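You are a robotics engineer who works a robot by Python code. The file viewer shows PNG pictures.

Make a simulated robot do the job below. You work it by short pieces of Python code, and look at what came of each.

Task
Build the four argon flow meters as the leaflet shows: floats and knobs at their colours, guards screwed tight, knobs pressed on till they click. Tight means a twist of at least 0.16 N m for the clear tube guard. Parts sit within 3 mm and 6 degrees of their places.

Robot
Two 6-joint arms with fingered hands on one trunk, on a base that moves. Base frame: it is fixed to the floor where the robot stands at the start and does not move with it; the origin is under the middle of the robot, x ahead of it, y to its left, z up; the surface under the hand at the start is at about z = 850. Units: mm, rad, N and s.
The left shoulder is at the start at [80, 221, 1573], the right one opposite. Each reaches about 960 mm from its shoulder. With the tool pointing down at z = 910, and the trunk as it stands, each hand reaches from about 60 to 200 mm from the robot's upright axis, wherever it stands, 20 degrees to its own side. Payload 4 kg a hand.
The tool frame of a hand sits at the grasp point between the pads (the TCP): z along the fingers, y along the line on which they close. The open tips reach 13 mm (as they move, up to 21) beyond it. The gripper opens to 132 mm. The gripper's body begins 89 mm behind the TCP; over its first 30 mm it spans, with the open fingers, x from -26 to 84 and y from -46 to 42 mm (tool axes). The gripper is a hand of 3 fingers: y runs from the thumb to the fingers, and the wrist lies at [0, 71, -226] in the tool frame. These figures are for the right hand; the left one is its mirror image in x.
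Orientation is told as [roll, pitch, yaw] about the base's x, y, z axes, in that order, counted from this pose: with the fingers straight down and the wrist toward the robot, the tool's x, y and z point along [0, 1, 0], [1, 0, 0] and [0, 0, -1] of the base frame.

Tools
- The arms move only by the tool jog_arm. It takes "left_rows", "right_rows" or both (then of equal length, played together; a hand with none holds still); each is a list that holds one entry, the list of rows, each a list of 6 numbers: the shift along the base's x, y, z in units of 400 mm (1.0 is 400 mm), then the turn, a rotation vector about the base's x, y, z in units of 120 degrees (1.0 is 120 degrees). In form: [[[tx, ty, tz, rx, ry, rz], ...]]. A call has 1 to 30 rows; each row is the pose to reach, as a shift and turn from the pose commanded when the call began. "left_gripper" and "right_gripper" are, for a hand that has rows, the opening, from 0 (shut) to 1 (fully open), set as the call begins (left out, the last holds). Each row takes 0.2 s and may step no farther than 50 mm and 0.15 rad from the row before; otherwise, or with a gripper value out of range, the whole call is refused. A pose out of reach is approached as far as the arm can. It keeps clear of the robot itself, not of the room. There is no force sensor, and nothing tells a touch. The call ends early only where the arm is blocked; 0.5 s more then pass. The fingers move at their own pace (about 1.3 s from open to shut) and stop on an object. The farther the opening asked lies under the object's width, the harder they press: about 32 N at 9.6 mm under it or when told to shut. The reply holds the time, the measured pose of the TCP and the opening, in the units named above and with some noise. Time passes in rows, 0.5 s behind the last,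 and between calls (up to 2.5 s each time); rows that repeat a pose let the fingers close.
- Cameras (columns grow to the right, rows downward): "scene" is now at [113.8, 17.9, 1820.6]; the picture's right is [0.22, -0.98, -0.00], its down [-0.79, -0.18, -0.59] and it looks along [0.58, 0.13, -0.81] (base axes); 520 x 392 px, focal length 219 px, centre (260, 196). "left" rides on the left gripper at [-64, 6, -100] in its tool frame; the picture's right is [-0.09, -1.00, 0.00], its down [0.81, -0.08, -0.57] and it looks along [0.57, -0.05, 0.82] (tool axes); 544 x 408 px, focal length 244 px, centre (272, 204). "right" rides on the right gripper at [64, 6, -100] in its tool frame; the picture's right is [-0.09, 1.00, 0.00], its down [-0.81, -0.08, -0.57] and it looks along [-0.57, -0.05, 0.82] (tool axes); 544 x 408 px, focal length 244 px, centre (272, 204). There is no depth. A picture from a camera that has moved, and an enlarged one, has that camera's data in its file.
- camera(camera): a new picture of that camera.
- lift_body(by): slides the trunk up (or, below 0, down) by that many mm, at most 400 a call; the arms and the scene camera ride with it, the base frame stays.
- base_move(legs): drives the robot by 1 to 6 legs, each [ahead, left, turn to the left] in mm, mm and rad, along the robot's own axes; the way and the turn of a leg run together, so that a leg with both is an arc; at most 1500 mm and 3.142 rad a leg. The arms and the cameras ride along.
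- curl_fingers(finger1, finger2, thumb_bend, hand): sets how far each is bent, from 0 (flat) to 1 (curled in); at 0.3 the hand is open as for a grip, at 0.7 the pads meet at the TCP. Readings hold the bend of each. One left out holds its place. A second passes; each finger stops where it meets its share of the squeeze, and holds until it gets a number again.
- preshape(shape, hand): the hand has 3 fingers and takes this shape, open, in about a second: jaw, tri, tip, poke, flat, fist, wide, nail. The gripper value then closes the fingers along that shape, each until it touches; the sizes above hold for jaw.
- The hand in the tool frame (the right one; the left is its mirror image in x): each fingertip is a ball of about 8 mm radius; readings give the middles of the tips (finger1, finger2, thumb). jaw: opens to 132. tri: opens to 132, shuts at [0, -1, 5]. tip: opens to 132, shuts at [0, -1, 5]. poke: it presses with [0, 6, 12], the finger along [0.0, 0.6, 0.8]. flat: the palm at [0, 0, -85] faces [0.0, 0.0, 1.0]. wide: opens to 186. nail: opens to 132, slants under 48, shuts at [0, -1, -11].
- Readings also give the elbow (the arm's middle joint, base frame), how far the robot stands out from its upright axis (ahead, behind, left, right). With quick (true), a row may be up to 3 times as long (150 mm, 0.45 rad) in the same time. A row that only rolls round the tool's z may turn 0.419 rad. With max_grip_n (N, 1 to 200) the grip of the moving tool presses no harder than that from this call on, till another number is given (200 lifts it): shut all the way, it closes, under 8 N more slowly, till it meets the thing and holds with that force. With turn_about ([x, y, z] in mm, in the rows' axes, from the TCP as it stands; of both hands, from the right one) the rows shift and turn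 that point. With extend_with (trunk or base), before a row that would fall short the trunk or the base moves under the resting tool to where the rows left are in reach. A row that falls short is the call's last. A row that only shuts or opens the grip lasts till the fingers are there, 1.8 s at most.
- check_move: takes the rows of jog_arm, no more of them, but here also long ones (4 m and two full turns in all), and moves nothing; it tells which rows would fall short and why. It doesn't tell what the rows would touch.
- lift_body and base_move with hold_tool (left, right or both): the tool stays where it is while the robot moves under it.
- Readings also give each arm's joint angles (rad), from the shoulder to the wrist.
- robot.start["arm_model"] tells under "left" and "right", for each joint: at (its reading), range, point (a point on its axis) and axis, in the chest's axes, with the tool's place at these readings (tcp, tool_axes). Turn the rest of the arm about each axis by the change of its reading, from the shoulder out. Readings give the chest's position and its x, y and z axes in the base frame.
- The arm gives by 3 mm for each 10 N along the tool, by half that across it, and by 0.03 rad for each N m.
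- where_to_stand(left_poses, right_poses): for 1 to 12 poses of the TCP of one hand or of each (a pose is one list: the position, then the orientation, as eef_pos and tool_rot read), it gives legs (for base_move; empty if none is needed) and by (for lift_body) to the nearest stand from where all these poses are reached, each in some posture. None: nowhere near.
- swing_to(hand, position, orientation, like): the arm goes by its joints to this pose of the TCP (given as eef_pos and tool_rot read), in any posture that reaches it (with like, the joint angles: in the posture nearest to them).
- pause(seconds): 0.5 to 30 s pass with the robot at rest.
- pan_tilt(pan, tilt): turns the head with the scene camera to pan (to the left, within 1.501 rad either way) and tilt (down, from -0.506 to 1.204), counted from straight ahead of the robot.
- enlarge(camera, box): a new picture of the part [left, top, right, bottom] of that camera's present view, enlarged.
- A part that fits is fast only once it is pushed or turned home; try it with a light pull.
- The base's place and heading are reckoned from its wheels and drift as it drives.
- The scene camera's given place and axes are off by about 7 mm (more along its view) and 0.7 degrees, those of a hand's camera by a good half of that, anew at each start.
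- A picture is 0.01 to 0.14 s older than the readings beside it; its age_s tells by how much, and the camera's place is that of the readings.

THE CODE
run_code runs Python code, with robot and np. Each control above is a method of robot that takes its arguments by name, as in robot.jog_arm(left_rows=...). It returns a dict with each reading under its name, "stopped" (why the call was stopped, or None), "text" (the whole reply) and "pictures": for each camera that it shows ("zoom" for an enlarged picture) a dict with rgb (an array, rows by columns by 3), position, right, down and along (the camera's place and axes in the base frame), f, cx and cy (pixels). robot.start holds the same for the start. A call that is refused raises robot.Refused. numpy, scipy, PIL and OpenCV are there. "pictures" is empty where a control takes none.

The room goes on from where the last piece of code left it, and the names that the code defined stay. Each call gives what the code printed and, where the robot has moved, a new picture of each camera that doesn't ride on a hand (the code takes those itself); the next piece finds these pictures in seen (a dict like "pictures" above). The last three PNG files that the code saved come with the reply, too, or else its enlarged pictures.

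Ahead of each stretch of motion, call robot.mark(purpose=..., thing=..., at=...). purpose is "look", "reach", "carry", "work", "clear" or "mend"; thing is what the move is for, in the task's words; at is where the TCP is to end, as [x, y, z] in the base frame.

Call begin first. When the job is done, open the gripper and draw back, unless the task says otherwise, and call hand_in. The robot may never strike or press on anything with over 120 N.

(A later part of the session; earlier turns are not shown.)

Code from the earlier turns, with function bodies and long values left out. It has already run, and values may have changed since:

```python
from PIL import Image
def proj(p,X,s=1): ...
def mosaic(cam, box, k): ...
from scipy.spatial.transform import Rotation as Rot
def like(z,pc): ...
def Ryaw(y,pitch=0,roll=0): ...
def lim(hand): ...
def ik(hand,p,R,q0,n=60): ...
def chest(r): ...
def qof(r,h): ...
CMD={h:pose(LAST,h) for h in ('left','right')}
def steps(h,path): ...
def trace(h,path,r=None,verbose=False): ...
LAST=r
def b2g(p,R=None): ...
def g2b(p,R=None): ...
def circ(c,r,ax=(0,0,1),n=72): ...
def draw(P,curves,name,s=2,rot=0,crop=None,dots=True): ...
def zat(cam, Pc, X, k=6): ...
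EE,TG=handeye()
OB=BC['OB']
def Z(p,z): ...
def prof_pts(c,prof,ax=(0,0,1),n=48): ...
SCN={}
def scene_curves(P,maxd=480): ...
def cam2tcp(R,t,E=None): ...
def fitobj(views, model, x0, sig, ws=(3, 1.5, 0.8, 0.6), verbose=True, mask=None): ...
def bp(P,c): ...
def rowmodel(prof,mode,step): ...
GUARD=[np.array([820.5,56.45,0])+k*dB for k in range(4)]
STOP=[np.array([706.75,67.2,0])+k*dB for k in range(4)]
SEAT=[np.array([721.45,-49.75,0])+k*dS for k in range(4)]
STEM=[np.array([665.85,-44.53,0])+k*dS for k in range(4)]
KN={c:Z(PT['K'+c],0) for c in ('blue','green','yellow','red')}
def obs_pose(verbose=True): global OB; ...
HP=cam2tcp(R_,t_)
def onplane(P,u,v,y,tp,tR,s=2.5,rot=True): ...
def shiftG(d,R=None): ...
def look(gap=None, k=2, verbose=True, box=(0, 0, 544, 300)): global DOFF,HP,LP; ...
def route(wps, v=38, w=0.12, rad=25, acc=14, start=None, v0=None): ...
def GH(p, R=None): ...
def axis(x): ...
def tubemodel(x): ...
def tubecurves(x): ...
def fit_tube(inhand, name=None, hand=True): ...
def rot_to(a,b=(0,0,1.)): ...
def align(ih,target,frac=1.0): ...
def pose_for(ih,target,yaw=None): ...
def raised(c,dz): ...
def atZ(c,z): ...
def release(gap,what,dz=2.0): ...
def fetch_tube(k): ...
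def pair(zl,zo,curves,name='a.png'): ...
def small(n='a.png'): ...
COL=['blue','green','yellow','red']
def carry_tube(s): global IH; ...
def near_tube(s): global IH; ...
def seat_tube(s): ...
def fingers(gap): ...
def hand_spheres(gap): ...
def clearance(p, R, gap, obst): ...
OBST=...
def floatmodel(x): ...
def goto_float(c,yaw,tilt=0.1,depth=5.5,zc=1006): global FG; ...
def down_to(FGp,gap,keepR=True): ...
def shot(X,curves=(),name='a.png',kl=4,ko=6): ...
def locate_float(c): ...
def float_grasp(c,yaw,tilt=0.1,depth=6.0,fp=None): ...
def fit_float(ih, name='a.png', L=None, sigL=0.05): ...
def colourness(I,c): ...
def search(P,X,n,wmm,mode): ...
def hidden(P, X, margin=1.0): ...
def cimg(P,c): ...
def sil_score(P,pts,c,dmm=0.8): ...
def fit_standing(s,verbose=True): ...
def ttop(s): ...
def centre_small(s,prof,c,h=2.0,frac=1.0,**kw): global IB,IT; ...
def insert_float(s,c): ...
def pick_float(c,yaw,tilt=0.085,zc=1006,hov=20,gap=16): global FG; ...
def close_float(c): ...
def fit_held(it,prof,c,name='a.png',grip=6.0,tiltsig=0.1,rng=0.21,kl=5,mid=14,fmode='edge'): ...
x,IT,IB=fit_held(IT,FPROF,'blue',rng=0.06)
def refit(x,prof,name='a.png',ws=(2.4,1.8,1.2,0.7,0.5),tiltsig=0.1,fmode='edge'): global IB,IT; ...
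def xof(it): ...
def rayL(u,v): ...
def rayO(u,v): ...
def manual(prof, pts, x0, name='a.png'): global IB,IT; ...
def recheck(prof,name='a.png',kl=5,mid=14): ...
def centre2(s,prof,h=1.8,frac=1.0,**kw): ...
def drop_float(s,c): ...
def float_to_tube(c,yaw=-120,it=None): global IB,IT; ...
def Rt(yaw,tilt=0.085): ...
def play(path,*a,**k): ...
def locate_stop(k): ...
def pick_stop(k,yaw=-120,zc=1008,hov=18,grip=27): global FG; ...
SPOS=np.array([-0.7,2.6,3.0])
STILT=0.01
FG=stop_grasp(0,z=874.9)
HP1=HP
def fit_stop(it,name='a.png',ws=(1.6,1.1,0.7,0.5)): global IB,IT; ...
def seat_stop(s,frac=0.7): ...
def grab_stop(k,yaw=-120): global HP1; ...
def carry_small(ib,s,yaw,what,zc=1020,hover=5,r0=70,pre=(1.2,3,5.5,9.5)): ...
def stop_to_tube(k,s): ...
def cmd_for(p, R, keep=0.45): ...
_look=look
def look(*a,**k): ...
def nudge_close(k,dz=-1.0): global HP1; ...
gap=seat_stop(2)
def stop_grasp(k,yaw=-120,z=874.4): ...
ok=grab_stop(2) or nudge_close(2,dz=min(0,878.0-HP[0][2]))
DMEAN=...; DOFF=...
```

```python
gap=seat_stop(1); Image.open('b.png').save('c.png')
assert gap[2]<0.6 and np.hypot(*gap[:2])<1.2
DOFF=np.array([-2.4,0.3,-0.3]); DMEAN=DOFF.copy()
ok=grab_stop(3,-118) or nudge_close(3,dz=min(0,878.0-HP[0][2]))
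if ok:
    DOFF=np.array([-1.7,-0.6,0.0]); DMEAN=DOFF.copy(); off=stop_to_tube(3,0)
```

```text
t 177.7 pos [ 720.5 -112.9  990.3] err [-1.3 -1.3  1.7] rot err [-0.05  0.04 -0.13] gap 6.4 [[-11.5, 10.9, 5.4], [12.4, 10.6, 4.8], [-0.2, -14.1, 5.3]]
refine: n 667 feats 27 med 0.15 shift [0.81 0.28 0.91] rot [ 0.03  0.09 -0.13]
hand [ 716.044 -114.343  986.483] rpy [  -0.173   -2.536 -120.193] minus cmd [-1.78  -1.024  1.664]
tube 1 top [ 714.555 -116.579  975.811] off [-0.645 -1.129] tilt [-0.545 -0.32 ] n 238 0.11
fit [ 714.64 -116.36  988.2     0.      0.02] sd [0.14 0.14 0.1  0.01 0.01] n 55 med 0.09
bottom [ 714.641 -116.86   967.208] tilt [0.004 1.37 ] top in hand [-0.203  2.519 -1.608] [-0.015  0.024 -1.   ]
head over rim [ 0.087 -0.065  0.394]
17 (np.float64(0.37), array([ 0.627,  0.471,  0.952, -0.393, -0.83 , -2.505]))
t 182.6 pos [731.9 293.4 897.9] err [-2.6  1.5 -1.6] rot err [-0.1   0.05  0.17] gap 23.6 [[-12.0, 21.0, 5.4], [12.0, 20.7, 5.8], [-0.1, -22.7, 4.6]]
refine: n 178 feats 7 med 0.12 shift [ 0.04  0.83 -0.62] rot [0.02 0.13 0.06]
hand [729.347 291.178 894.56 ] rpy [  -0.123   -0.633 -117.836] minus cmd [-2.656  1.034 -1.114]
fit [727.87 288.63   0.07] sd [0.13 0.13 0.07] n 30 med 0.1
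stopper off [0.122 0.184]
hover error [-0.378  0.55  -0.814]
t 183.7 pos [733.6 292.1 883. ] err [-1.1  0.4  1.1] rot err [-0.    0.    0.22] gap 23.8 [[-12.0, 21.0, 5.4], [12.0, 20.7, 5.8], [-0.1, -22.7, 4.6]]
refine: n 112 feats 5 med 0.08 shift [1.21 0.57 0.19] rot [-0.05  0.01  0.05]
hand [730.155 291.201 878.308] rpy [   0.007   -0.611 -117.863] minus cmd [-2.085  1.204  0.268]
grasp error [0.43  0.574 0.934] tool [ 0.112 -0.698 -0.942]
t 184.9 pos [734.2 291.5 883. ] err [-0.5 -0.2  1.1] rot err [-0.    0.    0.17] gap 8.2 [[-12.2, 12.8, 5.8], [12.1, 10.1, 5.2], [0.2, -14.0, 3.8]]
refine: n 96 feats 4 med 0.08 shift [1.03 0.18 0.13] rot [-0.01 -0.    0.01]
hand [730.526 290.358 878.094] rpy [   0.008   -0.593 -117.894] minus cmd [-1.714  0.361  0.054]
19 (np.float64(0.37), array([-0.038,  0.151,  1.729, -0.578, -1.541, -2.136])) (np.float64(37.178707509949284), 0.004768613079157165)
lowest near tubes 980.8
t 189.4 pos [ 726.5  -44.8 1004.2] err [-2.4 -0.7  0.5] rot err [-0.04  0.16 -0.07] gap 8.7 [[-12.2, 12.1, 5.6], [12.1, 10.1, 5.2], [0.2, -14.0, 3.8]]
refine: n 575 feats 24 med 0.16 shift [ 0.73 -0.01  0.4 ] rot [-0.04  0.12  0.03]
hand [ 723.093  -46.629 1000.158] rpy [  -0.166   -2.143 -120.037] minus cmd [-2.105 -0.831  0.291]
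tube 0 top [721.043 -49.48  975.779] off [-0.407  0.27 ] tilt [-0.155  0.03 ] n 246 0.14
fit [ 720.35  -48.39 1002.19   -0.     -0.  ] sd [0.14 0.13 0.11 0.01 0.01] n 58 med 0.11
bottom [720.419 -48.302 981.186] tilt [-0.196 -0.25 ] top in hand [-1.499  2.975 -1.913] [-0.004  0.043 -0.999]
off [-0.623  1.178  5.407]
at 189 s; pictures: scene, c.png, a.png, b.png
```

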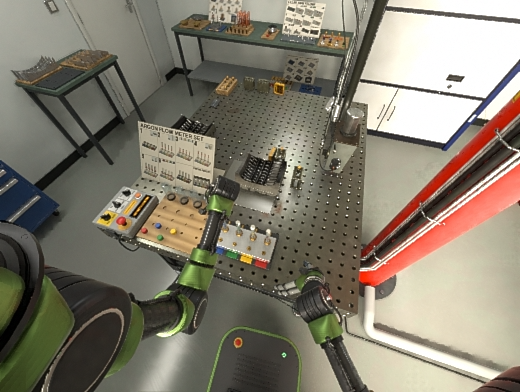

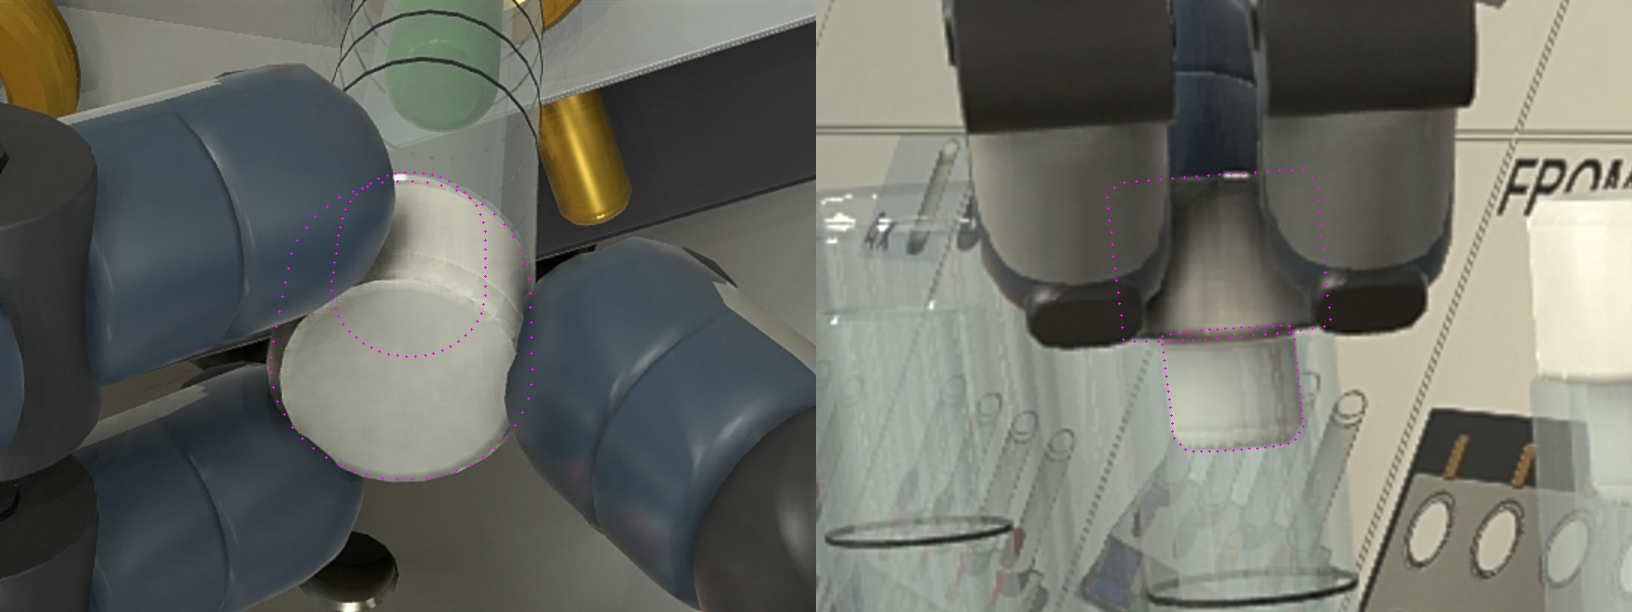

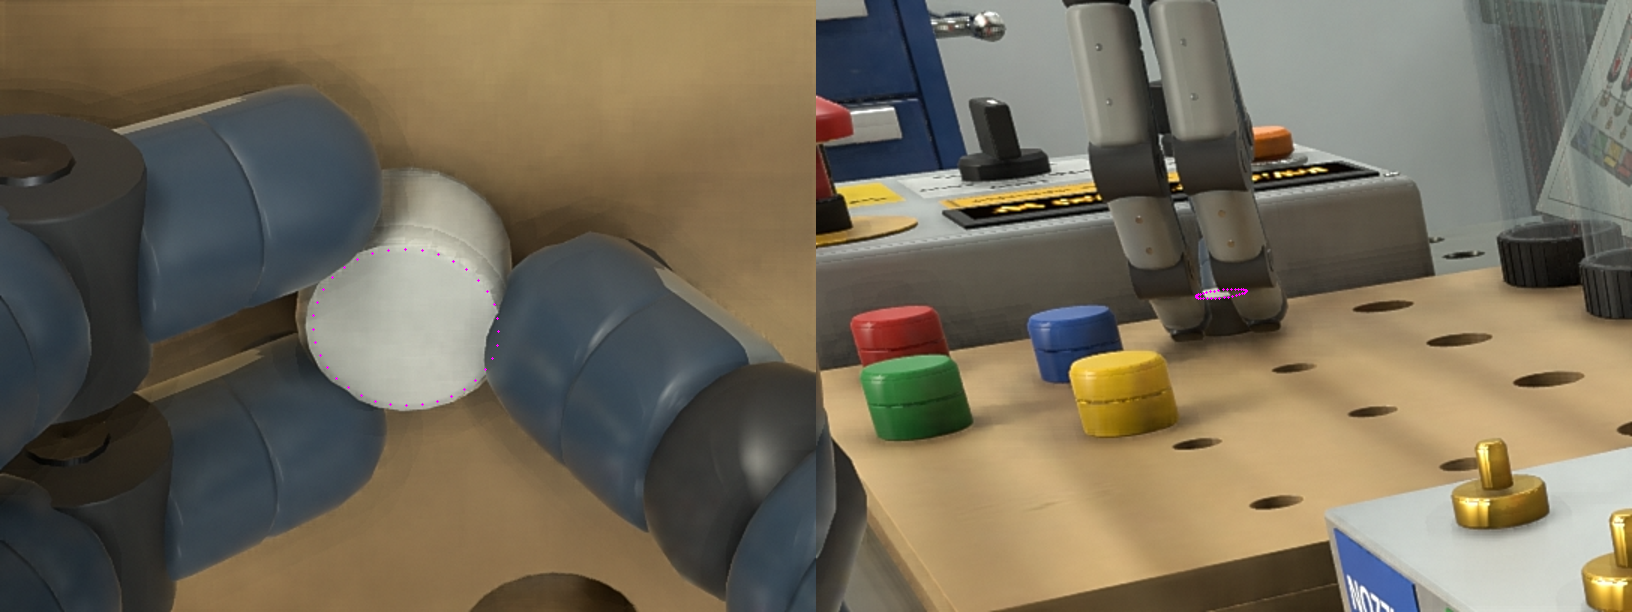

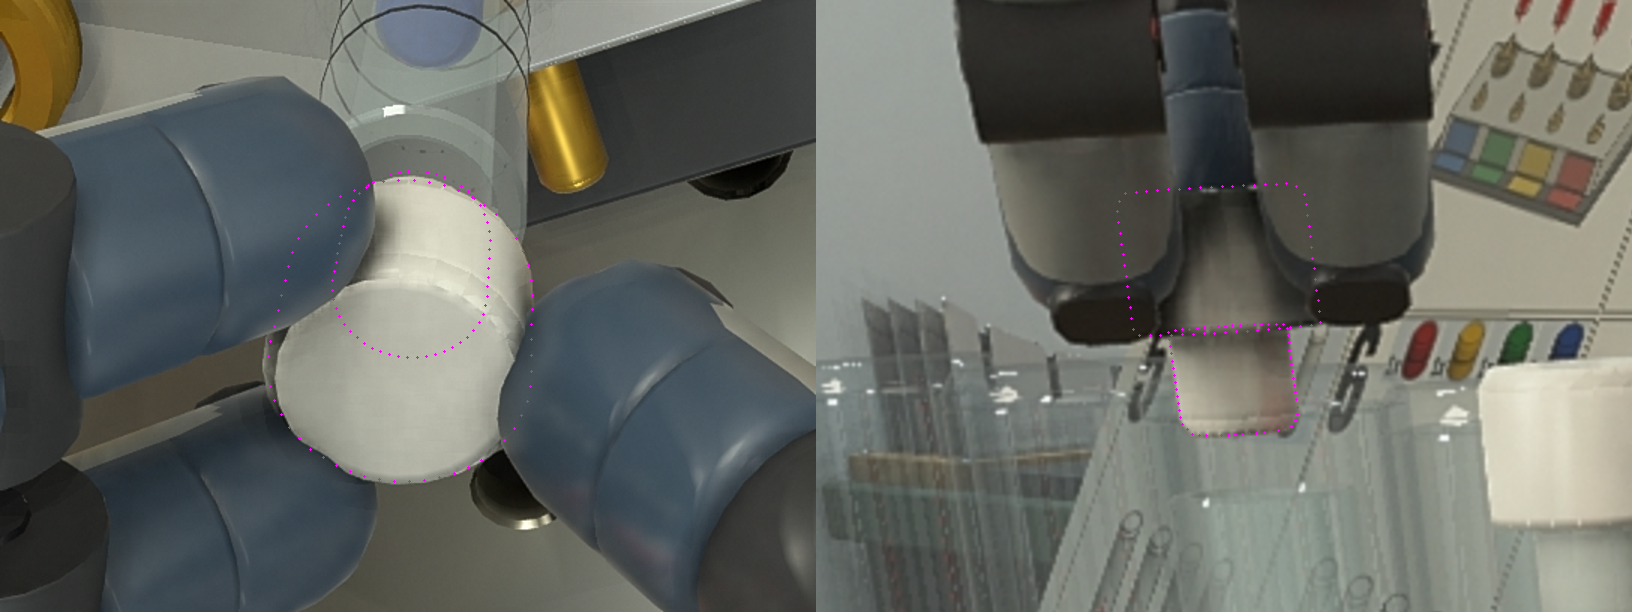

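```python
gap=seat_stop(0)
print(gap)
print(CMD['left'])
```

```text
t 190.9 pos [728.7 -45.9 989.3] err [-0.6 -0.6  1.1] rot err [ 0.08 -0.08 -0.18] gap 8.9 [[-12.2, 12.1, 5.6], [12.1, 10.1, 5.2], [0.2, -14.0, 3.8]]
refine: n 519 feats 22 med 0.15 shift [1.69 0.3  1.09] rot [ 0.12  0.05 -0.14]
hand [724.671 -47.516 985.663] rpy [  -0.186   -2.137 -120.236] minus cmd [-0.973 -0.471  1.254]
tube 0 top [721.205 -49.417 975.785] off [-0.245  0.333] tilt [-0.076  0.118] n 242 0.12
fit [721.99 -49.28 987.8   -0.    -0.  ] sd [0.14 0.14 0.09 0.01 0.01] n 60 med 0.09
bottom [722.073 -49.175 966.796] tilt [-0.233 -0.28 ] top in hand [-1.438  2.951 -2.019] [-0.004  0.044 -0.999]
head over rim [0.831 0.199 0.01 ]
[0.831 0.199 0.01 ]
(array([729.342, -45.336, 988.228]), array([[ 0.868, -0.496, -0.02 ],
       [-0.497, -0.867, -0.033],
       [-0.001,  0.039, -0.999]]))
at 191 s; pictures: scene, b.png
```

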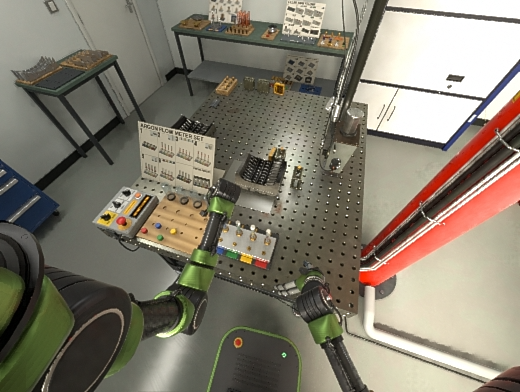

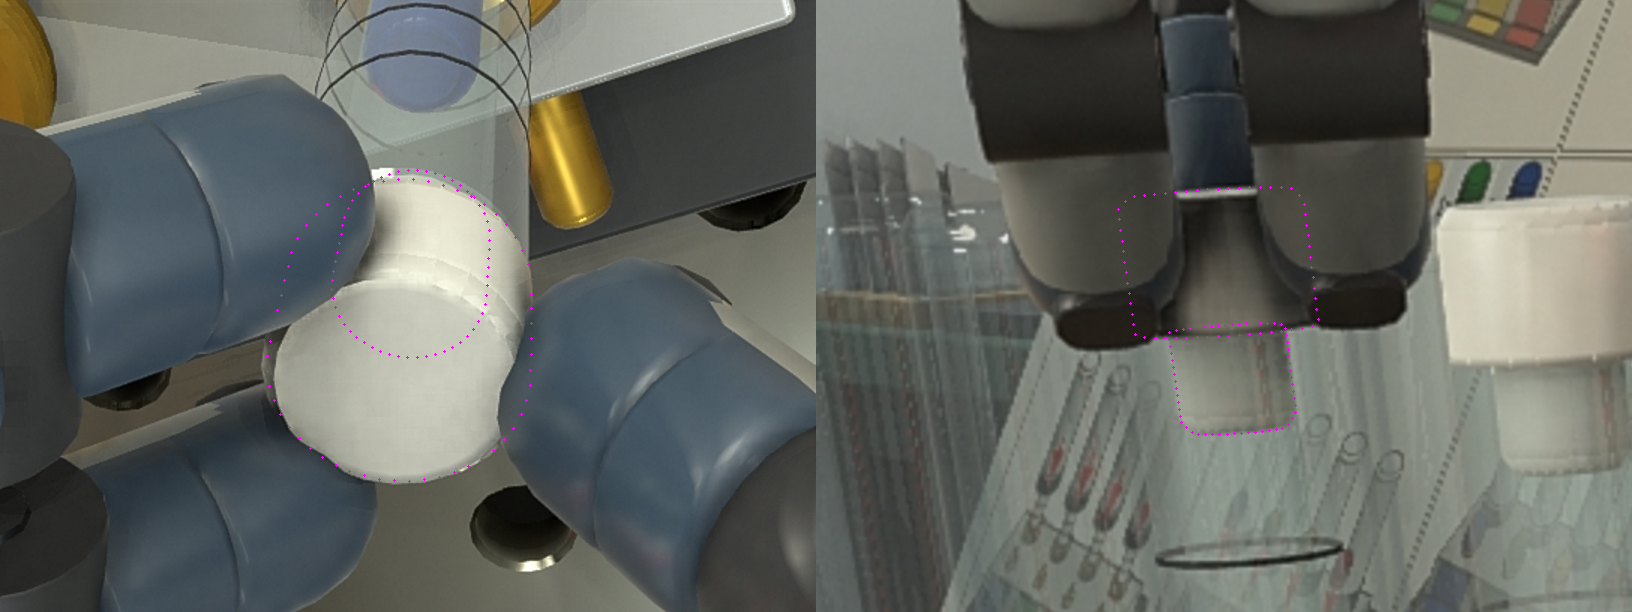

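```python
print(lim('left')); print(qof(LAST,'left')); print(chest(LAST))
print({k:v for k,v in LAST.items() if k not in('text','pictures')})
```

```text
[[-1.867  1.867]
 [-1.152  2.164]
 [ 0.035  2.566]
 [-2.862  2.862]
 [-2.007  2.007]
 [-3.002  3.002]]
[-0.04   0.131  1.717 -0.576 -1.513 -2.119]
(array([ 192.3, -303.7, 1526.9]), array([[ 1.   ,  0.   ,  0.001],
       [-0.   ,  1.   , -0.   ],
       [-0.001,  0.   ,  1.   ]]))
{'stopped': None, 'time_s': 190.9, 'left_eef_pos': [728.7, -45.9, 989.3], 'left_tool_rot': [0.0, -0.037, -2.094], 'left_finger_gap': 8.9, 'left_shape': 'jaw', 'left_bend': [0.68, 0.69, 0.67], 'left_fingertips': [[-12.2, 12.1, 5.6], [12.1, 10.1, 5.2], [0.2, -14.0, 3.8]], 'left_joint angles': [-0.04, 0.131, 0.0, 1.717, -0.576, -1.513, -2.119], 'left_elbow': [361.4, -85.4, 1162.7], 'right_eef_pos': [564.5, -365.4, 954.7], 'right_tool_rot': [-0.517, 0.0, 2.513], 'right_finger_gap': 131.9, 'right_shape': 'jaw', 'right_bend': [0.3, 0.3, 0.3], 'right_fingertips': [[11.7, 74.1, 4.8], [-12.2, 74.3, 5.0], [-0.3, -75.0, 3.5]], 'right_joint angles': [-0.576, -0.483, 0.0, 2.086, -0.597, -0.972, -1.564], 'right_elbow': [151.2, -600.6, 1177.4], "left joints allow a turn about the tool's z of": [0.698, -0.873], 'trunk travel left (down, up)': [-781.0, 59.0], 'robot x, y, heading': [191.7, -300.6, 0.001], 'stands out': [580.0, 290.0, 315.0, 370.0], 'chest position': [192.3, -303.7, 1526.9], 'chest axes': [[1.0, -0.0004, -0.0013], [0.0004, 1.0, 0.0001], [0.0013, -0.0001, 1.0]], 'head pan, tilt': [0.222, 0.935]}
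at 191 s; pictures: none, as the robot has not moved
```

```python
def yr(pb,dc=(0,0,0),y0=-125,margin=0.07,step=2,q0=None):
    c,A=chest(LAST); c=c+np.array(dc,float); L=lim('left')
    q,ok=ik('left',A.T@(pb-c),A.T@Ryaw(np.radians(y0)),qof(LAST,'left') if q0 is None else q0)
    if not ok: return None
    out=[]
    for s in (-1,1):
        qq=q.copy(); y=y0
        while True:
            q2,ok=ik('left',A.T@(pb-c),A.T@Ryaw(np.radians(y+s*step)),qq,20)
            if not ok or (q2-L[:,0]).min()<margin or (L[:,1]-q2).min()<margin or q2[2]<0.25: break
            qq=q2; y+=s*step
        out.append((y,qq.round(2)))
    return out
for s in (0,3):
    for dc in [(0,0,0),(0,0,55),(60,0,0),(60,0,55),(100,0,55),(-60,0,0),(-100,0,0),(-60,0,55)]:
        o=yr(g2b(Z(SEAT[s],982)),dc)
        print(s,dc,None if o is None else (o[0][0],o[1][0],o[1][0]-o[0][0],o[0][1],o[1][1]))
```

```text
0 (0, 0, 0) (-165, -77, 88, array([ 0.04,  0.03,  1.81, -0.15, -1.17, -2.91]), array([-0.07,  0.26,  1.52, -0.71, -1.93, -1.48]))
0 (0, 0, 55) (-165, -63, 102, array([ 0.04,  0.02,  1.67, -0.16, -1.01, -2.89]), array([-0.06,  0.3 ,  1.31, -0.63, -1.93, -1.18]))
0 (60, 0, 0) (-165, -81, 84, array([ 0.05, -0.12,  1.98, -0.15, -1.18, -2.92]), array([-0.08,  0.09,  1.75, -0.73, -1.93, -1.56]))
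0 (60, 0, 55) (-165, -69, 96, array([ 0.05, -0.14,  1.83, -0.16, -1.02, -2.9 ]), array([-0.07,  0.11,  1.56, -0.67, -1.93, -1.29]))
0 (100, 0, 55) (-165, -71, 94, array([ 0.06, -0.24,  1.93, -0.15, -1.01, -2.9 ]), array([-0.08,  0.  ,  1.69, -0.68, -1.93, -1.33]))
0 (-60, 0, 0) (-165, -69, 96, array([ 0.04,  0.19,  1.62, -0.16, -1.13, -2.9 ]), array([-0.06,  0.46,  1.23, -0.68, -1.93, -1.32]))
0 (-100, 0, 0) (-165, -59, 106, array([ 0.04,  0.3 ,  1.47, -0.16, -1.09, -2.89]), array([-0.04,  0.64,  0.93, -0.61, -1.93, -1.1 ]))
0 (-60, 0, 55) (-167, -51, 116, array([ 0.04,  0.18,  1.47, -0.14, -0.97, -2.92]), array([-0.03,  0.54,  0.93, -0.54, -1.93, -0.93]))
3 (0, 0, 0) (-189, -101, 88, array([-0.39,  0.06,  1.78, -0.16, -1.16, -2.9 ]), array([-0.5 ,  0.29,  1.49, -0.71, -1.92, -1.47]))
3 (0, 0, 55) (-191, -87, 104, array([-0.38,  0.05,  1.64, -0.14, -1.  , -2.92]), array([-0.48,  0.33,  1.26, -0.63, -1.93, -1.16]))
3 (60, 0, 0) (-193, -109, 84, array([-0.44, -0.09,  1.94, -0.15, -1.18, -2.92]), array([-0.57,  0.12,  1.71, -0.73, -1.92, -1.56]))
3 (60, 0, 55) (-193, -97, 96, array([-0.44, -0.1 ,  1.8 , -0.16, -1.02, -2.89]), array([-0.56,  0.15,  1.51, -0.67, -1.92, -1.29]))
3 (100, 0, 55) (-197, -101, 96, array([-0.48, -0.2 ,  1.89, -0.14, -1.01, -2.93]), array([-0.62,  0.05,  1.64, -0.67, -1.93, -1.31]))
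3 (-60, 0, 0) (-187, -89, 98, array([-0.34,  0.21,  1.59, -0.15, -1.12, -2.9 ]), array([-0.43,  0.49,  1.19, -0.67, -1.94, -1.28]))
3 (-100, 0, 0) (-187, -79, 108, array([-0.31,  0.31,  1.45, -0.14, -1.08, -2.93]), array([-0.4 ,  0.66,  0.9 , -0.61, -1.92, -1.09]))
3 (-60, 0, 55) (-189, -69, 120, array([-0.34,  0.2 ,  1.45, -0.14, -0.96, -2.92]), array([-0.41,  0.58,  0.86, -0.51, -1.93, -0.86]))
at 191 s; pictures: none, as the robot has not moved
```

```python
def yr2(pb,dc):
    for y0 in (-125,-110,-95,-80):
        o=yr(pb,dc,y0)
        if o is not None and o[1][0]>o[0][0]: return (o[0][0],o[1][0],round(float(min(o[0][1][2],o[1][1][2])),2))
for dc in [(0,0,0),(0,0,30),(0,0,55),(-60,0,55),(-100,0,55),(-60,100,55),(-100,150,55),(-140,150,55)]:
    print(dc)
    print('  guards',[yr2(g2b(Z(GUARD[k],964)),dc) for k in range(4)])
    print('  seats',[yr2(g2b(Z(SEAT[k],982)),dc) for k in range(4)],[yr2(g2b(Z(SEAT[k],1095)),dc) for k in (0,3)])
    print('  knobs',[yr2(g2b(Z(KN[c],880)),dc) for c in COL],[yr2(g2b(Z(STEM[k],903)),dc) for k in (0,3)])
```

```text
(0, 0, 0)
  guards [(-155, -15, 0.31), (-149, -43, 0.28), (-143, -69, 0.35), (-139, -99, 0.29)]
  seats [(-165, -77, 1.52), (-173, -85, 1.55), (-181, -93, 1.53), (-189, -101, 1.49)] [(-163, -101, 1.86), (-187, -123, 1.81)]
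  knobs [(-131, -9, 0.32), (-131, -5, 0.96), (-137, -11, 0.92), (-125, -11, 0.34)] [(-165, -61, 1.44), (-193, -89, 1.4)]
(0, 0, 30)
  guards [(-157, -37, 0.26), (-149, -59, 0.35), (-145, -83, 0.37), (-141, -119, 0.3)]
  seats [(-165, -71, 1.42), (-173, -79, 1.44), (-183, -87, 1.43), (-191, -93, 1.37)] [(-163, -93, 1.77), (-187, -117, 1.74)]
  knobs [(-131, -31, 0.29), (-131, 213, 1.38), (-139, 205, 1.36), (-125, -31, 0.29)] [(-165, -53, 1.3), (-193, -79, 1.26)]
(0, 0, 55)
  guards [(-157, -53, 0.3), (-151, -71, 0.31), (-145, -95, 0.31), None]
  seats [(-165, -63, 1.31), (-175, -73, 1.34), (-183, -81, 1.33), (-191, -87, 1.26)] [(-163, -89, 1.71), (-189, -113, 1.67)]
  knobs [(-133, -49, 0.31), (-131, 213, 1.28), (-139, 9, 0.27), (-127, -49, 0.33)] [(-167, -41, 1.16), (-195, -67, 1.11)]
(-60, 0, 55)
  guards [(-159, -103, 0.3), (-153, -123, 0.29), None, None]
  seats [(-167, -51, 0.93), (-173, -59, 0.98), (-181, -67, 0.97), (-189, -69, 0.86)] [(-165, -83, 1.45), (-187, -103, 1.41)]
  knobs [(-137, -93, 0.33), (-137, -39, 0.35), (-143, -53, 0.32), (-131, -89, 0.29)] [(-167, 177, 1.39), (-191, 153, 1.37)]
(-100, 0, 55)
  guards [None, None, None, None]
  seats [(-167, -35, 0.32), (-173, -31, 0.31), (-181, -41, 0.32), (-187, -61, 0.31)] [(-165, -77, 1.22), (-185, -95, 1.18)]
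  knobs [None, (-139, -67, 0.29), (-145, -83, 0.29), None] [(-167, -33, 0.29), (-189, -63, 0.31)]
(-60, 100, 55)
  guards [(-167, -101, 0.36), (-161, -107, 0.33), (-155, -123, 0.26), None]
  seats [(-177, -59, 0.89), (-185, -63, 0.83), (-191, -53, 0.57), (-199, -73, 0.32)] [(-175, -93, 1.43), (-197, -107, 1.19)]
  knobs [(-145, -57, 0.32), (-145, 199, 1.3), (-153, -21, 0.31), (-139, -45, 0.31)] [(-179, 165, 1.39), (-203, -79, 0.27)]
(-100, 150, 55)
  guards [None, None, None, None]
  seats [(-183, -63, 0.31), (-189, -81, 0.32), (-195, -103, 0.3), None] [(-181, -89, 1.15), (-199, -79, 0.28)]
  knobs [(-151, -77, 0.34), (-153, -17, 0.29), (-159, -55, 0.33), (-145, -59, 0.3)] [(-185, -63, 0.3), None]
(-140, 150, 55)
  guards [None, None, None, None]
  seats [(-181, -99, 0.35), (-189, -113, 0.35), None, None] [(-179, -75, 0.77), (-197, -111, 0.33)]
  knobs [(-153, -109, 0.28), (-155, -59, 0.3), (-161, -89, 0.35), (-147, -91, 0.34)] [(-183, -99, 0.33), None]
at 191 s; pictures: none, as the robot has not moved
```

```python
look()
cv=[]
for k in range(4): cv+=[circ(Z(GUARD[k],978),18),circ(Z(GUARD[k],882.2),20.9)]
P,_=mosaic('left',[0,0,544,408],2); P=like(P,LP); draw(P,cv,'a.png',1.3)
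zo=zat('right',OB,Z(GUARD[0],930),5); draw(zo,cv,'b.png',2,180)
print(proj(OB,Z(GUARD[0],930)))
```

```text
refine: n 522 feats 22 med 0.16 shift [1.7  0.31 1.09] rot [ 0.12  0.05 -0.14]
hand [724.675 -47.508 985.67 ] rpy [  -0.183   -2.138 -120.235] minus cmd [-0.969 -0.463  1.261]
[1220.998 1139.434]
at 191 s; pictures: a.png, b.png
```

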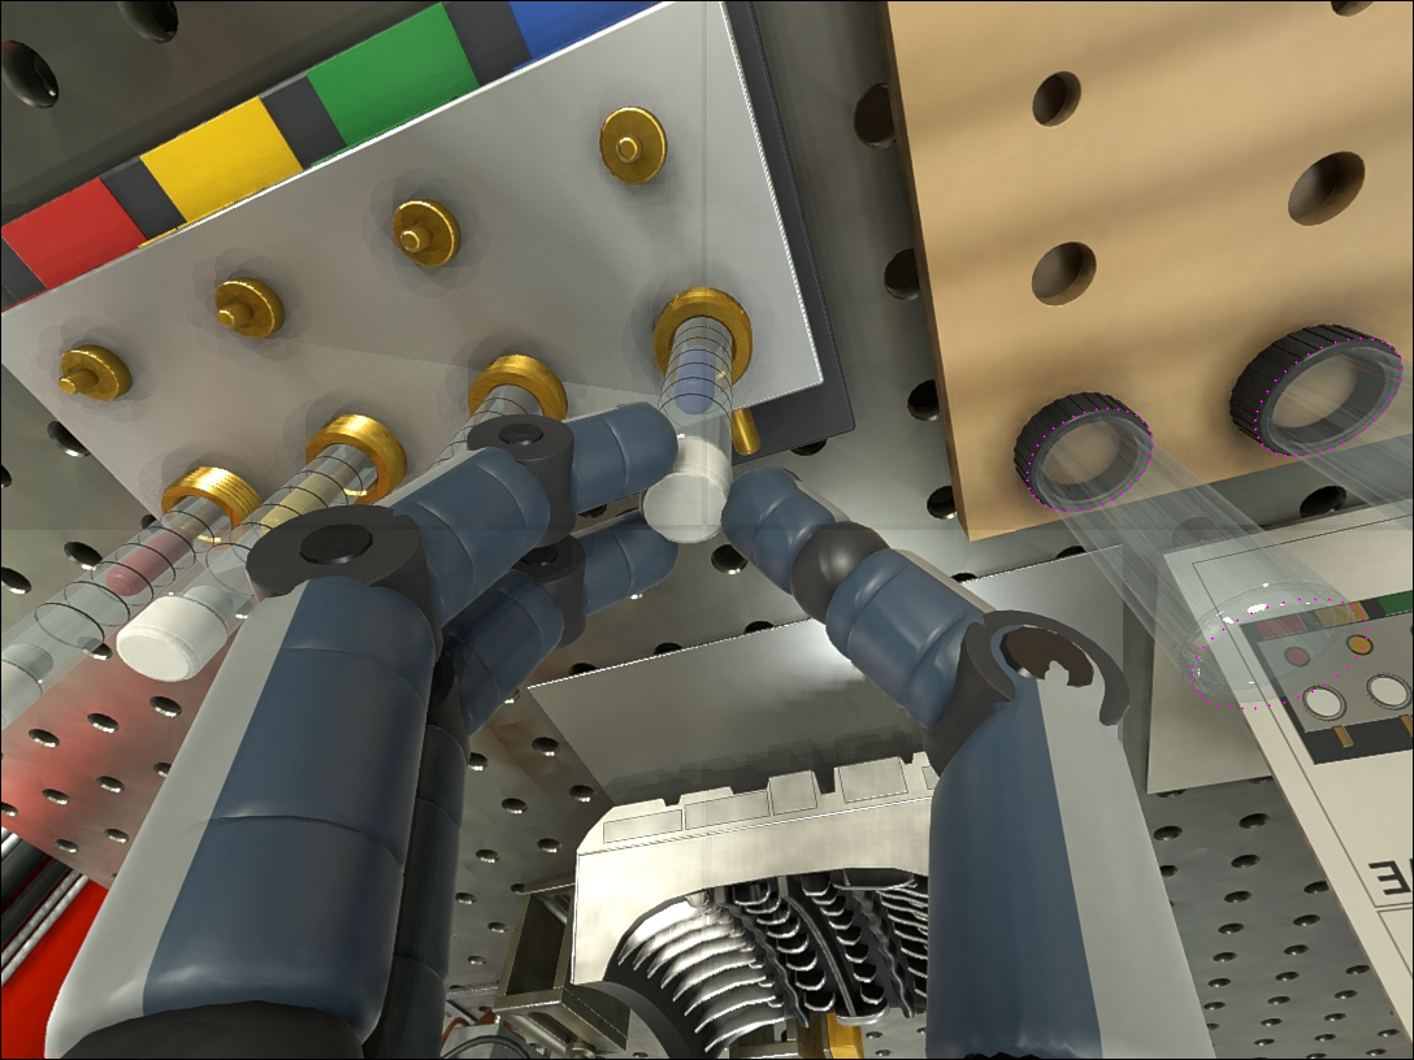

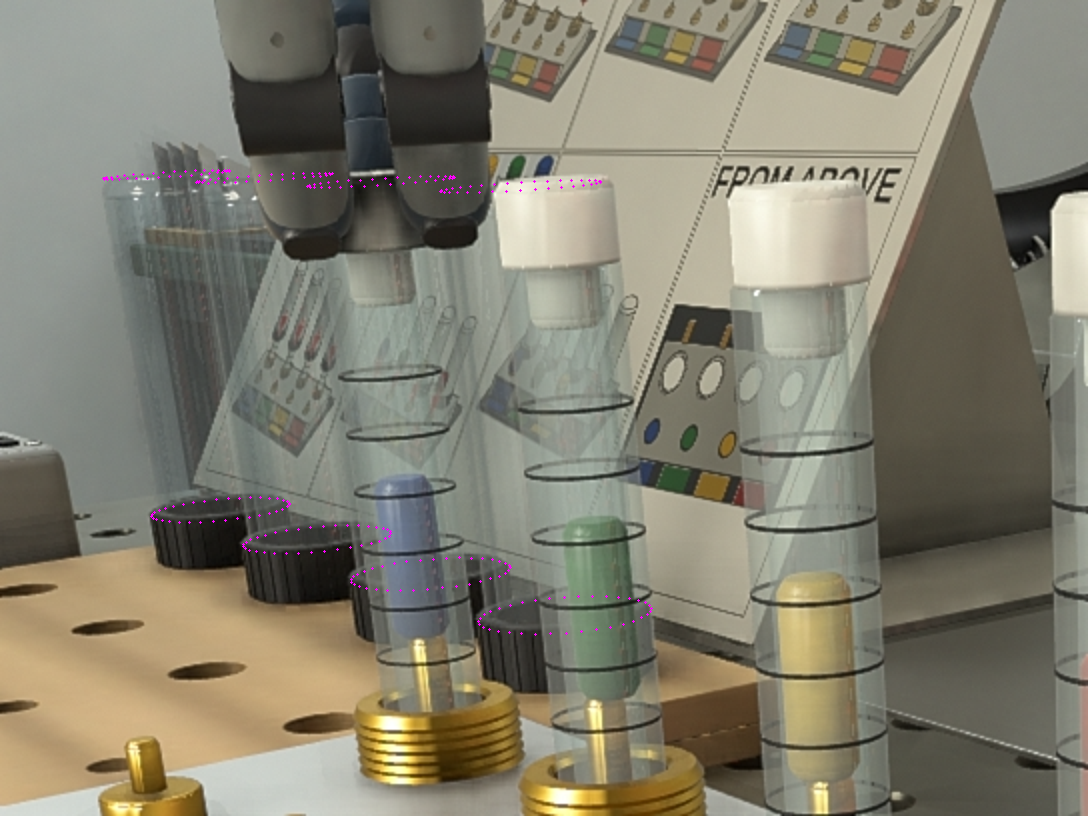

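```python
g=GUARD[0]
cv=[circ(Z(g,974),18),circ(Z(g,978),15),circ(Z(g,882.2),20.9),circ(Z(g,882.2),18),circ(Z(g,868),15.5)]
z1=zat('left',LP,Z(g,975),5); z2=zat('left',LP,Z(g,880),6)
im=Image.new('RGB',(1632,1224))
im.paste(draw(z1,[],None,1.5),(0,0)); im.paste(draw(z1,cv,None,1.5),(816,0)); im.paste(draw(z2,[],None,1.5),(0,612)); im.paste(draw(z2,cv,None,1.5),(816,612)); im.save('a.png')
zo=zat('right',OB,Z(GUARD[3],960),9); draw(zo,[circ(Z(GUARD[3],974),18),circ(Z(GUARD[3],978),15)],'b.png',2,180)
```

```text
at 191 s; pictures: a.png, b.png
```

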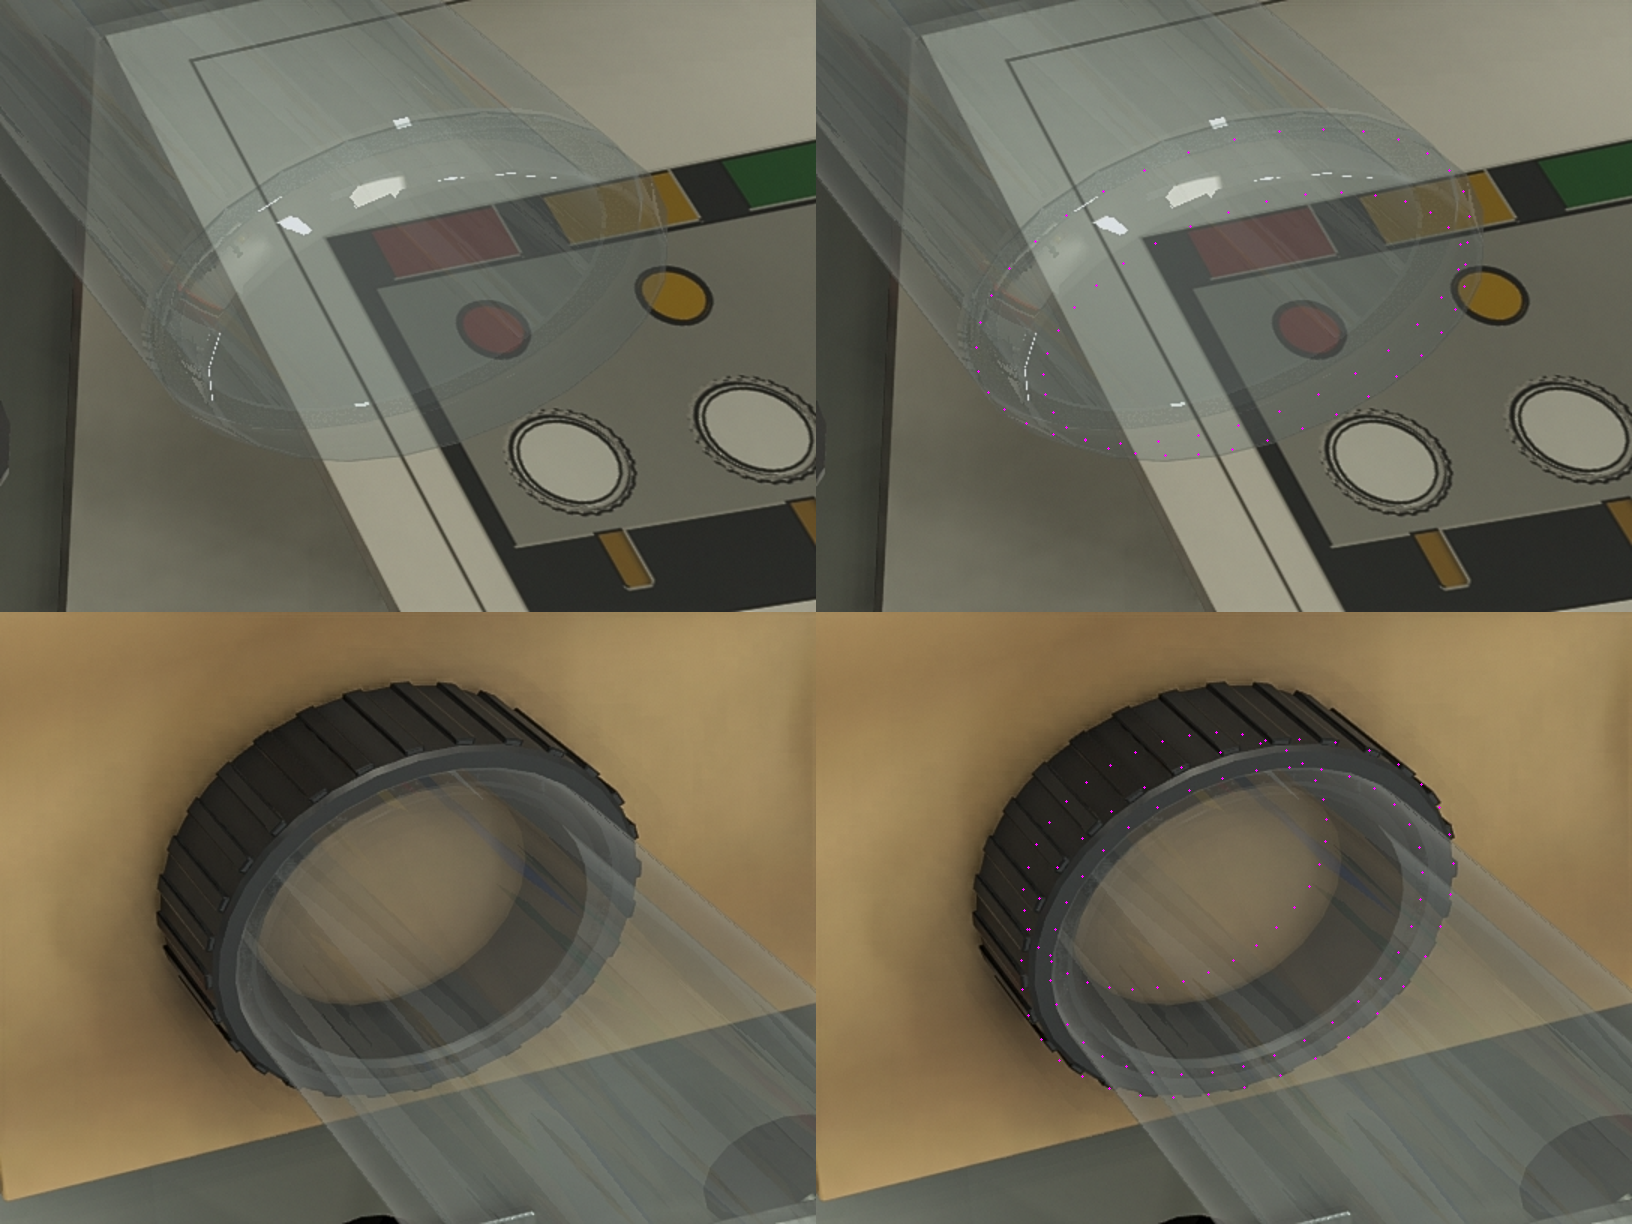

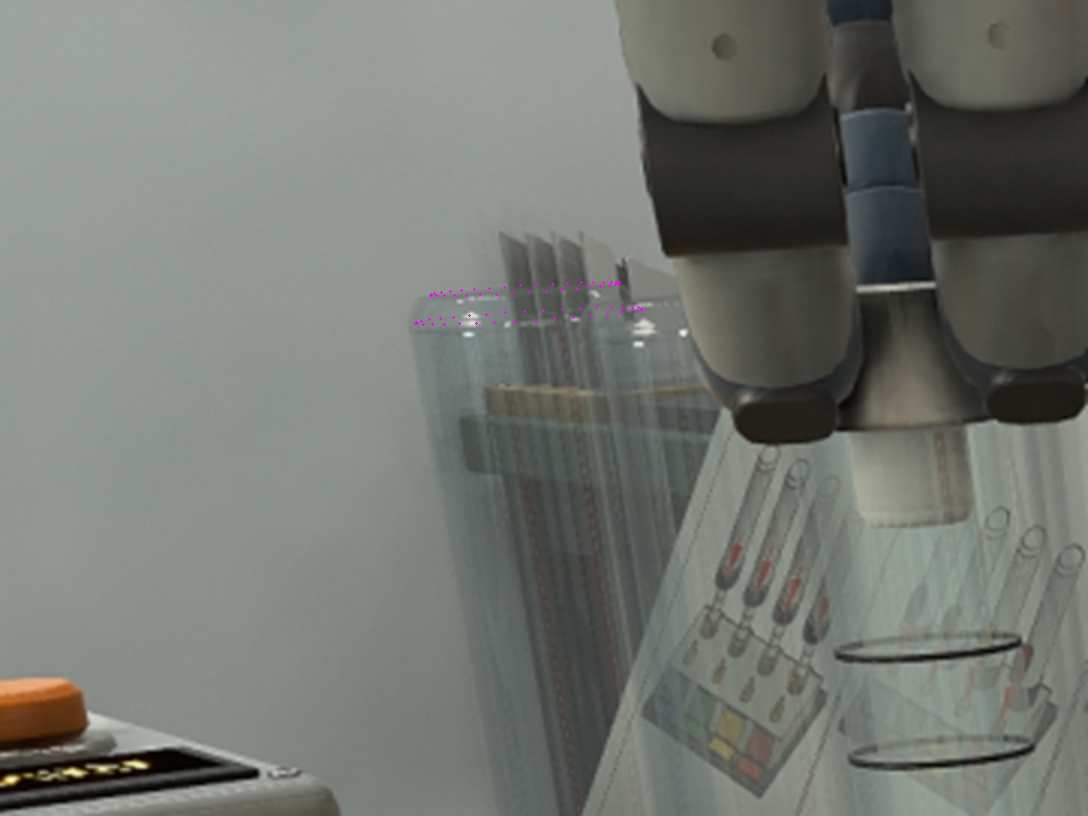

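```python
GB=867.7; GL=110.0
def guard_grasp(xy,zb,yaw,depth=11.0,yc=2.0):
    R=Ryaw(np.radians(yaw)); return Z(xy,zb+GL-depth)-R@np.array([-0.7,yc,2.5]),R
FG=guard_grasp(GUARD[0],GB,-120); g=GH(*FG)
a=raised(CMD['left'],0.8)
path=[a]+route([atZ(a,1010),atZ(g,1000),g],rad=[14,16],start=a,acc=12,v0=4)
print(len(path),trace('left',path),steps('left',path))
ob={'g%d'%k:(GUARD[k],18.5,977.7) for k in range(4)}; ob.update({'s%d'%k:(SEAT[k],8.7,988) for k in range(4)})
for p,R in path[2:]:
    pp,RR=b2g(p,R); print((pp+DOFF).round(0),clearance(pp+DOFF,RR,52,ob)[:2])
robot.mark(purpose='clear',thing='white stopper',at=raised(CMD['left'],20)[0].tolist())
robot.mark(purpose='reach',thing='clear tube guard',at=g[0].tolist())
play(path,grip=52); look(); print('grasp error',HP[0]-FG[0],HP[1].T@(HP[0]-FG[0]))
obs_pose(False)
P,_=mosaic('left',[100,40,444,300],3); P=like(P,LP); draw(P,[circ(Z(GUARD[0],973.7),18.5),circ(Z(GUARD[0],881.7),20.6)],'a.png',1)
zo=zat('right',OB,Z(SEAT[1],940),4); draw(zo,[],'b.png',2,180)
```

```text
10 (np.float64(0.46), array([ 0.156,  0.419,  1.253, -0.558, -1.245, -2.182])) (np.float64(33.02077812803757), 0.008878608365702877)
[ 725.  -47. 1002.] ('s0', 18.5)
[ 740.  -31. 1008.] ('s0', 10.0)
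[ 762.   -7. 1006.] ('s0', 13.8)
[ 785.   17. 1003.] ('g0', 14.9)
[ 807.   42. 1001.] ('g0', 12.5)
[822.  57. 990.] ('g0', 10.9)
[822.  58. 974.] ('g0', 7.3)
[822.  58. 969.] ('g0', 7.3)
t 194.5 pos [825.8  59.6 971.2] err [-1.3 -0.9 -1.8] rot err [-0.22  0.19 -0.07] gap 51.3 [[-11.7, 34.2, 4.8], [11.7, 33.1, 3.9], [-0.2, -34.8, 4.3]]
refine: n 209 feats 8 med 0.16 shift [ 1.02  0.83 -0.56] rot [-0.02  0.12 -0.21]
hand [822.39   58.285 968.165] rpy [  -0.122   -0.233 -120.23 ] minus cmd [-1.416 -0.147 -1.035]
grasp error [ 0.284  0.453 -1.035] [ 0.02  -0.539  1.033]
at 195 s; pictures: scene, a.png, b.png
```

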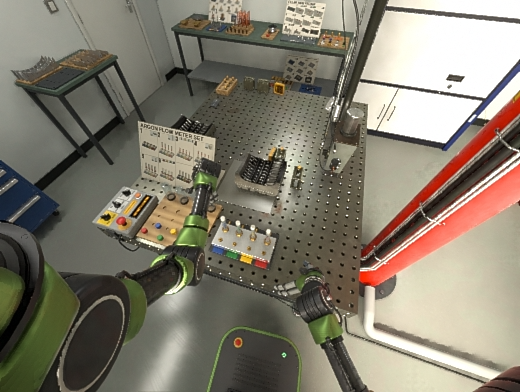

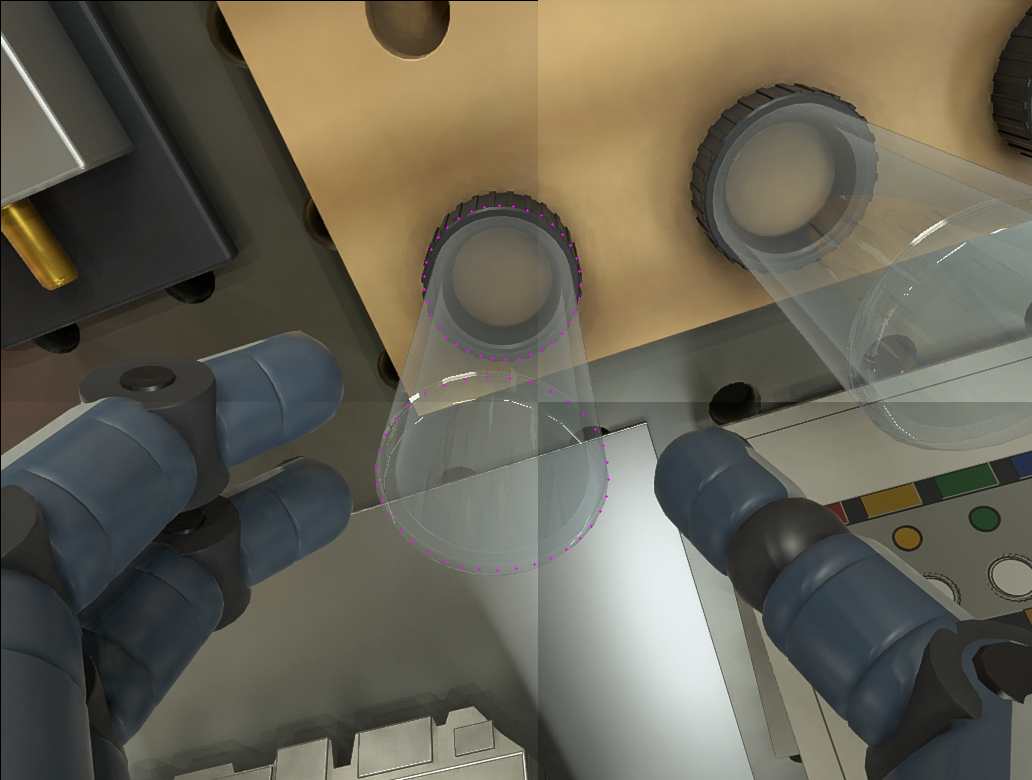

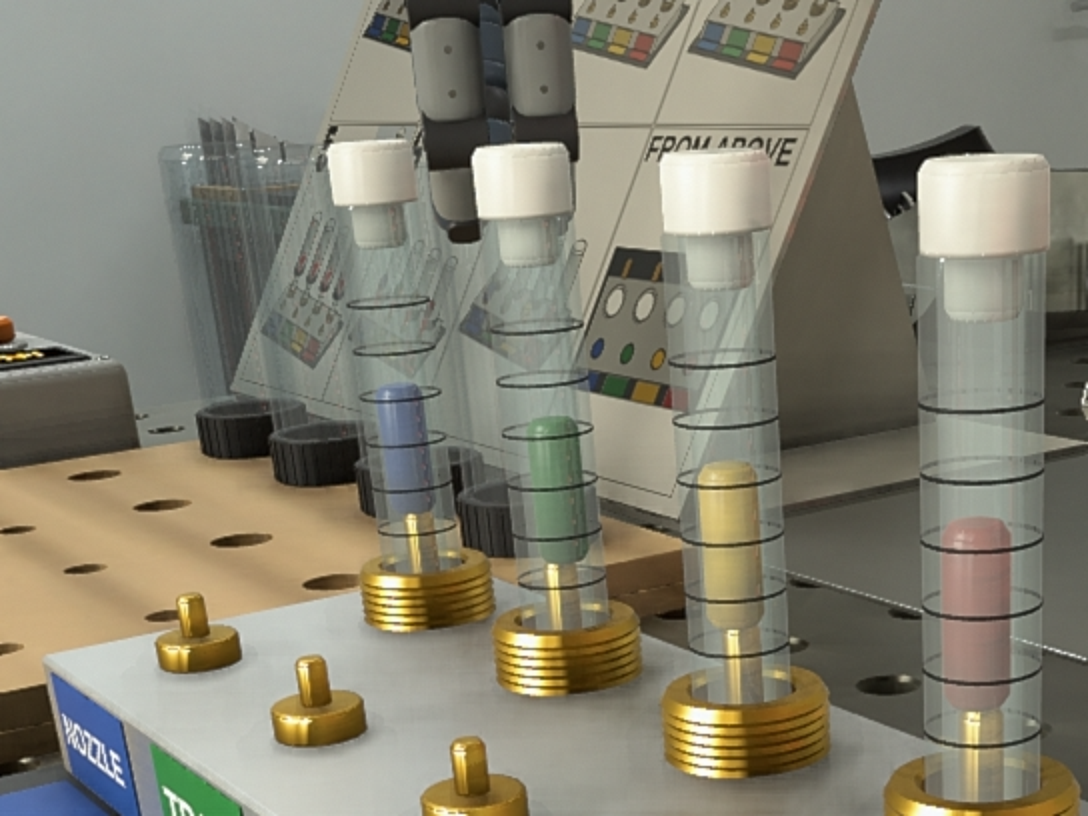

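```python
GRP=[(0.3,20.75),(13.7,20.75)]; GBP=[(14,18.5),(106,18.5),(110,15)]
def gmodel(x): return [('hull',prof_pts(x[:3],GRP,axis(x)),'hole'),('circ',(x[:3]+axis(x)*106,18.5,axis(x)),'edge'),('hull',prof_pts(x[:3],GBP,axis(x)),'edge')]
def gcurves(x):
    a=axis(x); return [circ(x[:3]+a*h,r,a) for h,r in ((0,20.75),(14,20.75),(106,18.5))]+[(circ(x[:3],16.5,a),(0,255,255))]
def fit_guard(ig,name='a.png',obs=False,sig=(2,2,0.5,.04,.04),ws=(3,2,1.2,0.7)):
    global IG
    x0=xof(ig); a=axis(x0)
    zb=zat('left',LP,x0[:3]+a*7,6); zt=zat('left',LP,x0[:3]+a*100,3.5); hd=(*HP,LAST['left_finger_gap'])
    views=[(zb,None),(zt,None)]
    if obs: zo=zat('right',OB,x0[:3]+a*5,6); views.append((zo,None))
    def mk(P,X,n,k):
        ok=~hidden(P,X,1.0); h=(X-x0[:3])@a
        if k==0: ok&=(P is not zt)
        else: ok&=(P is zt)
        if k==2: ok&=(h>60)
        if k==0 and P is zb: ok&=((X-x0[:3])@HP[1][:,0]<6)
        return ok
    x=fitobj(views,gmodel,x0,sig,ws=ws,mask=mk)
    IG=(HP[1].T@(x[:3]-HP[0]),HP[1].T@axis(x)); cv=gcurves(x)
    im=Image.new('RGB',(1632,1224 if obs else 612)); im.paste(draw(zb,cv,None,1.5),(0,0)); im.paste(draw(zt,cv,None,1.5),(816,0))
    if obs: im.paste(draw(zo,cv,None,1.5,180),(0,612))
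    im.save(name)
    print('bottom',x[:3],'tilt',np.degrees(x[3:5]),'in hand: bottom',IG[0],'axis',IG[1],'grip point',IG[0]+IG[1]*98); return x
SCN.pop('gring0'); OBST.pop('guard0')
robot.mark(purpose='reach',thing='clear tube guard (close on it)',at=CMD['left'][0].tolist())
play([CMD['left']],grip=0,force=14); look()
x=fit_guard((HP[1].T@(Z(GUARD[0],GB)-HP[0]),HP[1].T@np.array([0,0,1.])))
```

```text
t 196.0 pos [825.9  59.4 971. ] err [-1.2 -1.1 -2. ] rot err [-0.22  0.19 -0.18] gap 30.9 [[-11.7, 23.0, 4.8], [11.7, 22.2, 4.6], [0.3, -21.8, 3.5]]
refine: n 212 feats 9 med 0.16 shift [ 1.06  0.42 -0.76] rot [ 0.06  0.12 -0.19]
hand [822.47   57.899 967.822] rpy [  -0.162   -0.181 -120.221] minus cmd [-1.336 -0.533 -1.378]
fit [821.66  56.96 868.19  -0.    -0.02] sd [0.17 0.16 0.36 0.   0.  ] n 55 med 0.17
bottom [821.662  56.961 868.193] tilt [-0.184 -1.199] in hand: bottom [ 0.056  0.903 99.632] axis [ 0.005  0.023 -1.   ] grip point [0.538 3.142 1.659]
at 196 s; pictures: scene, a.png
```

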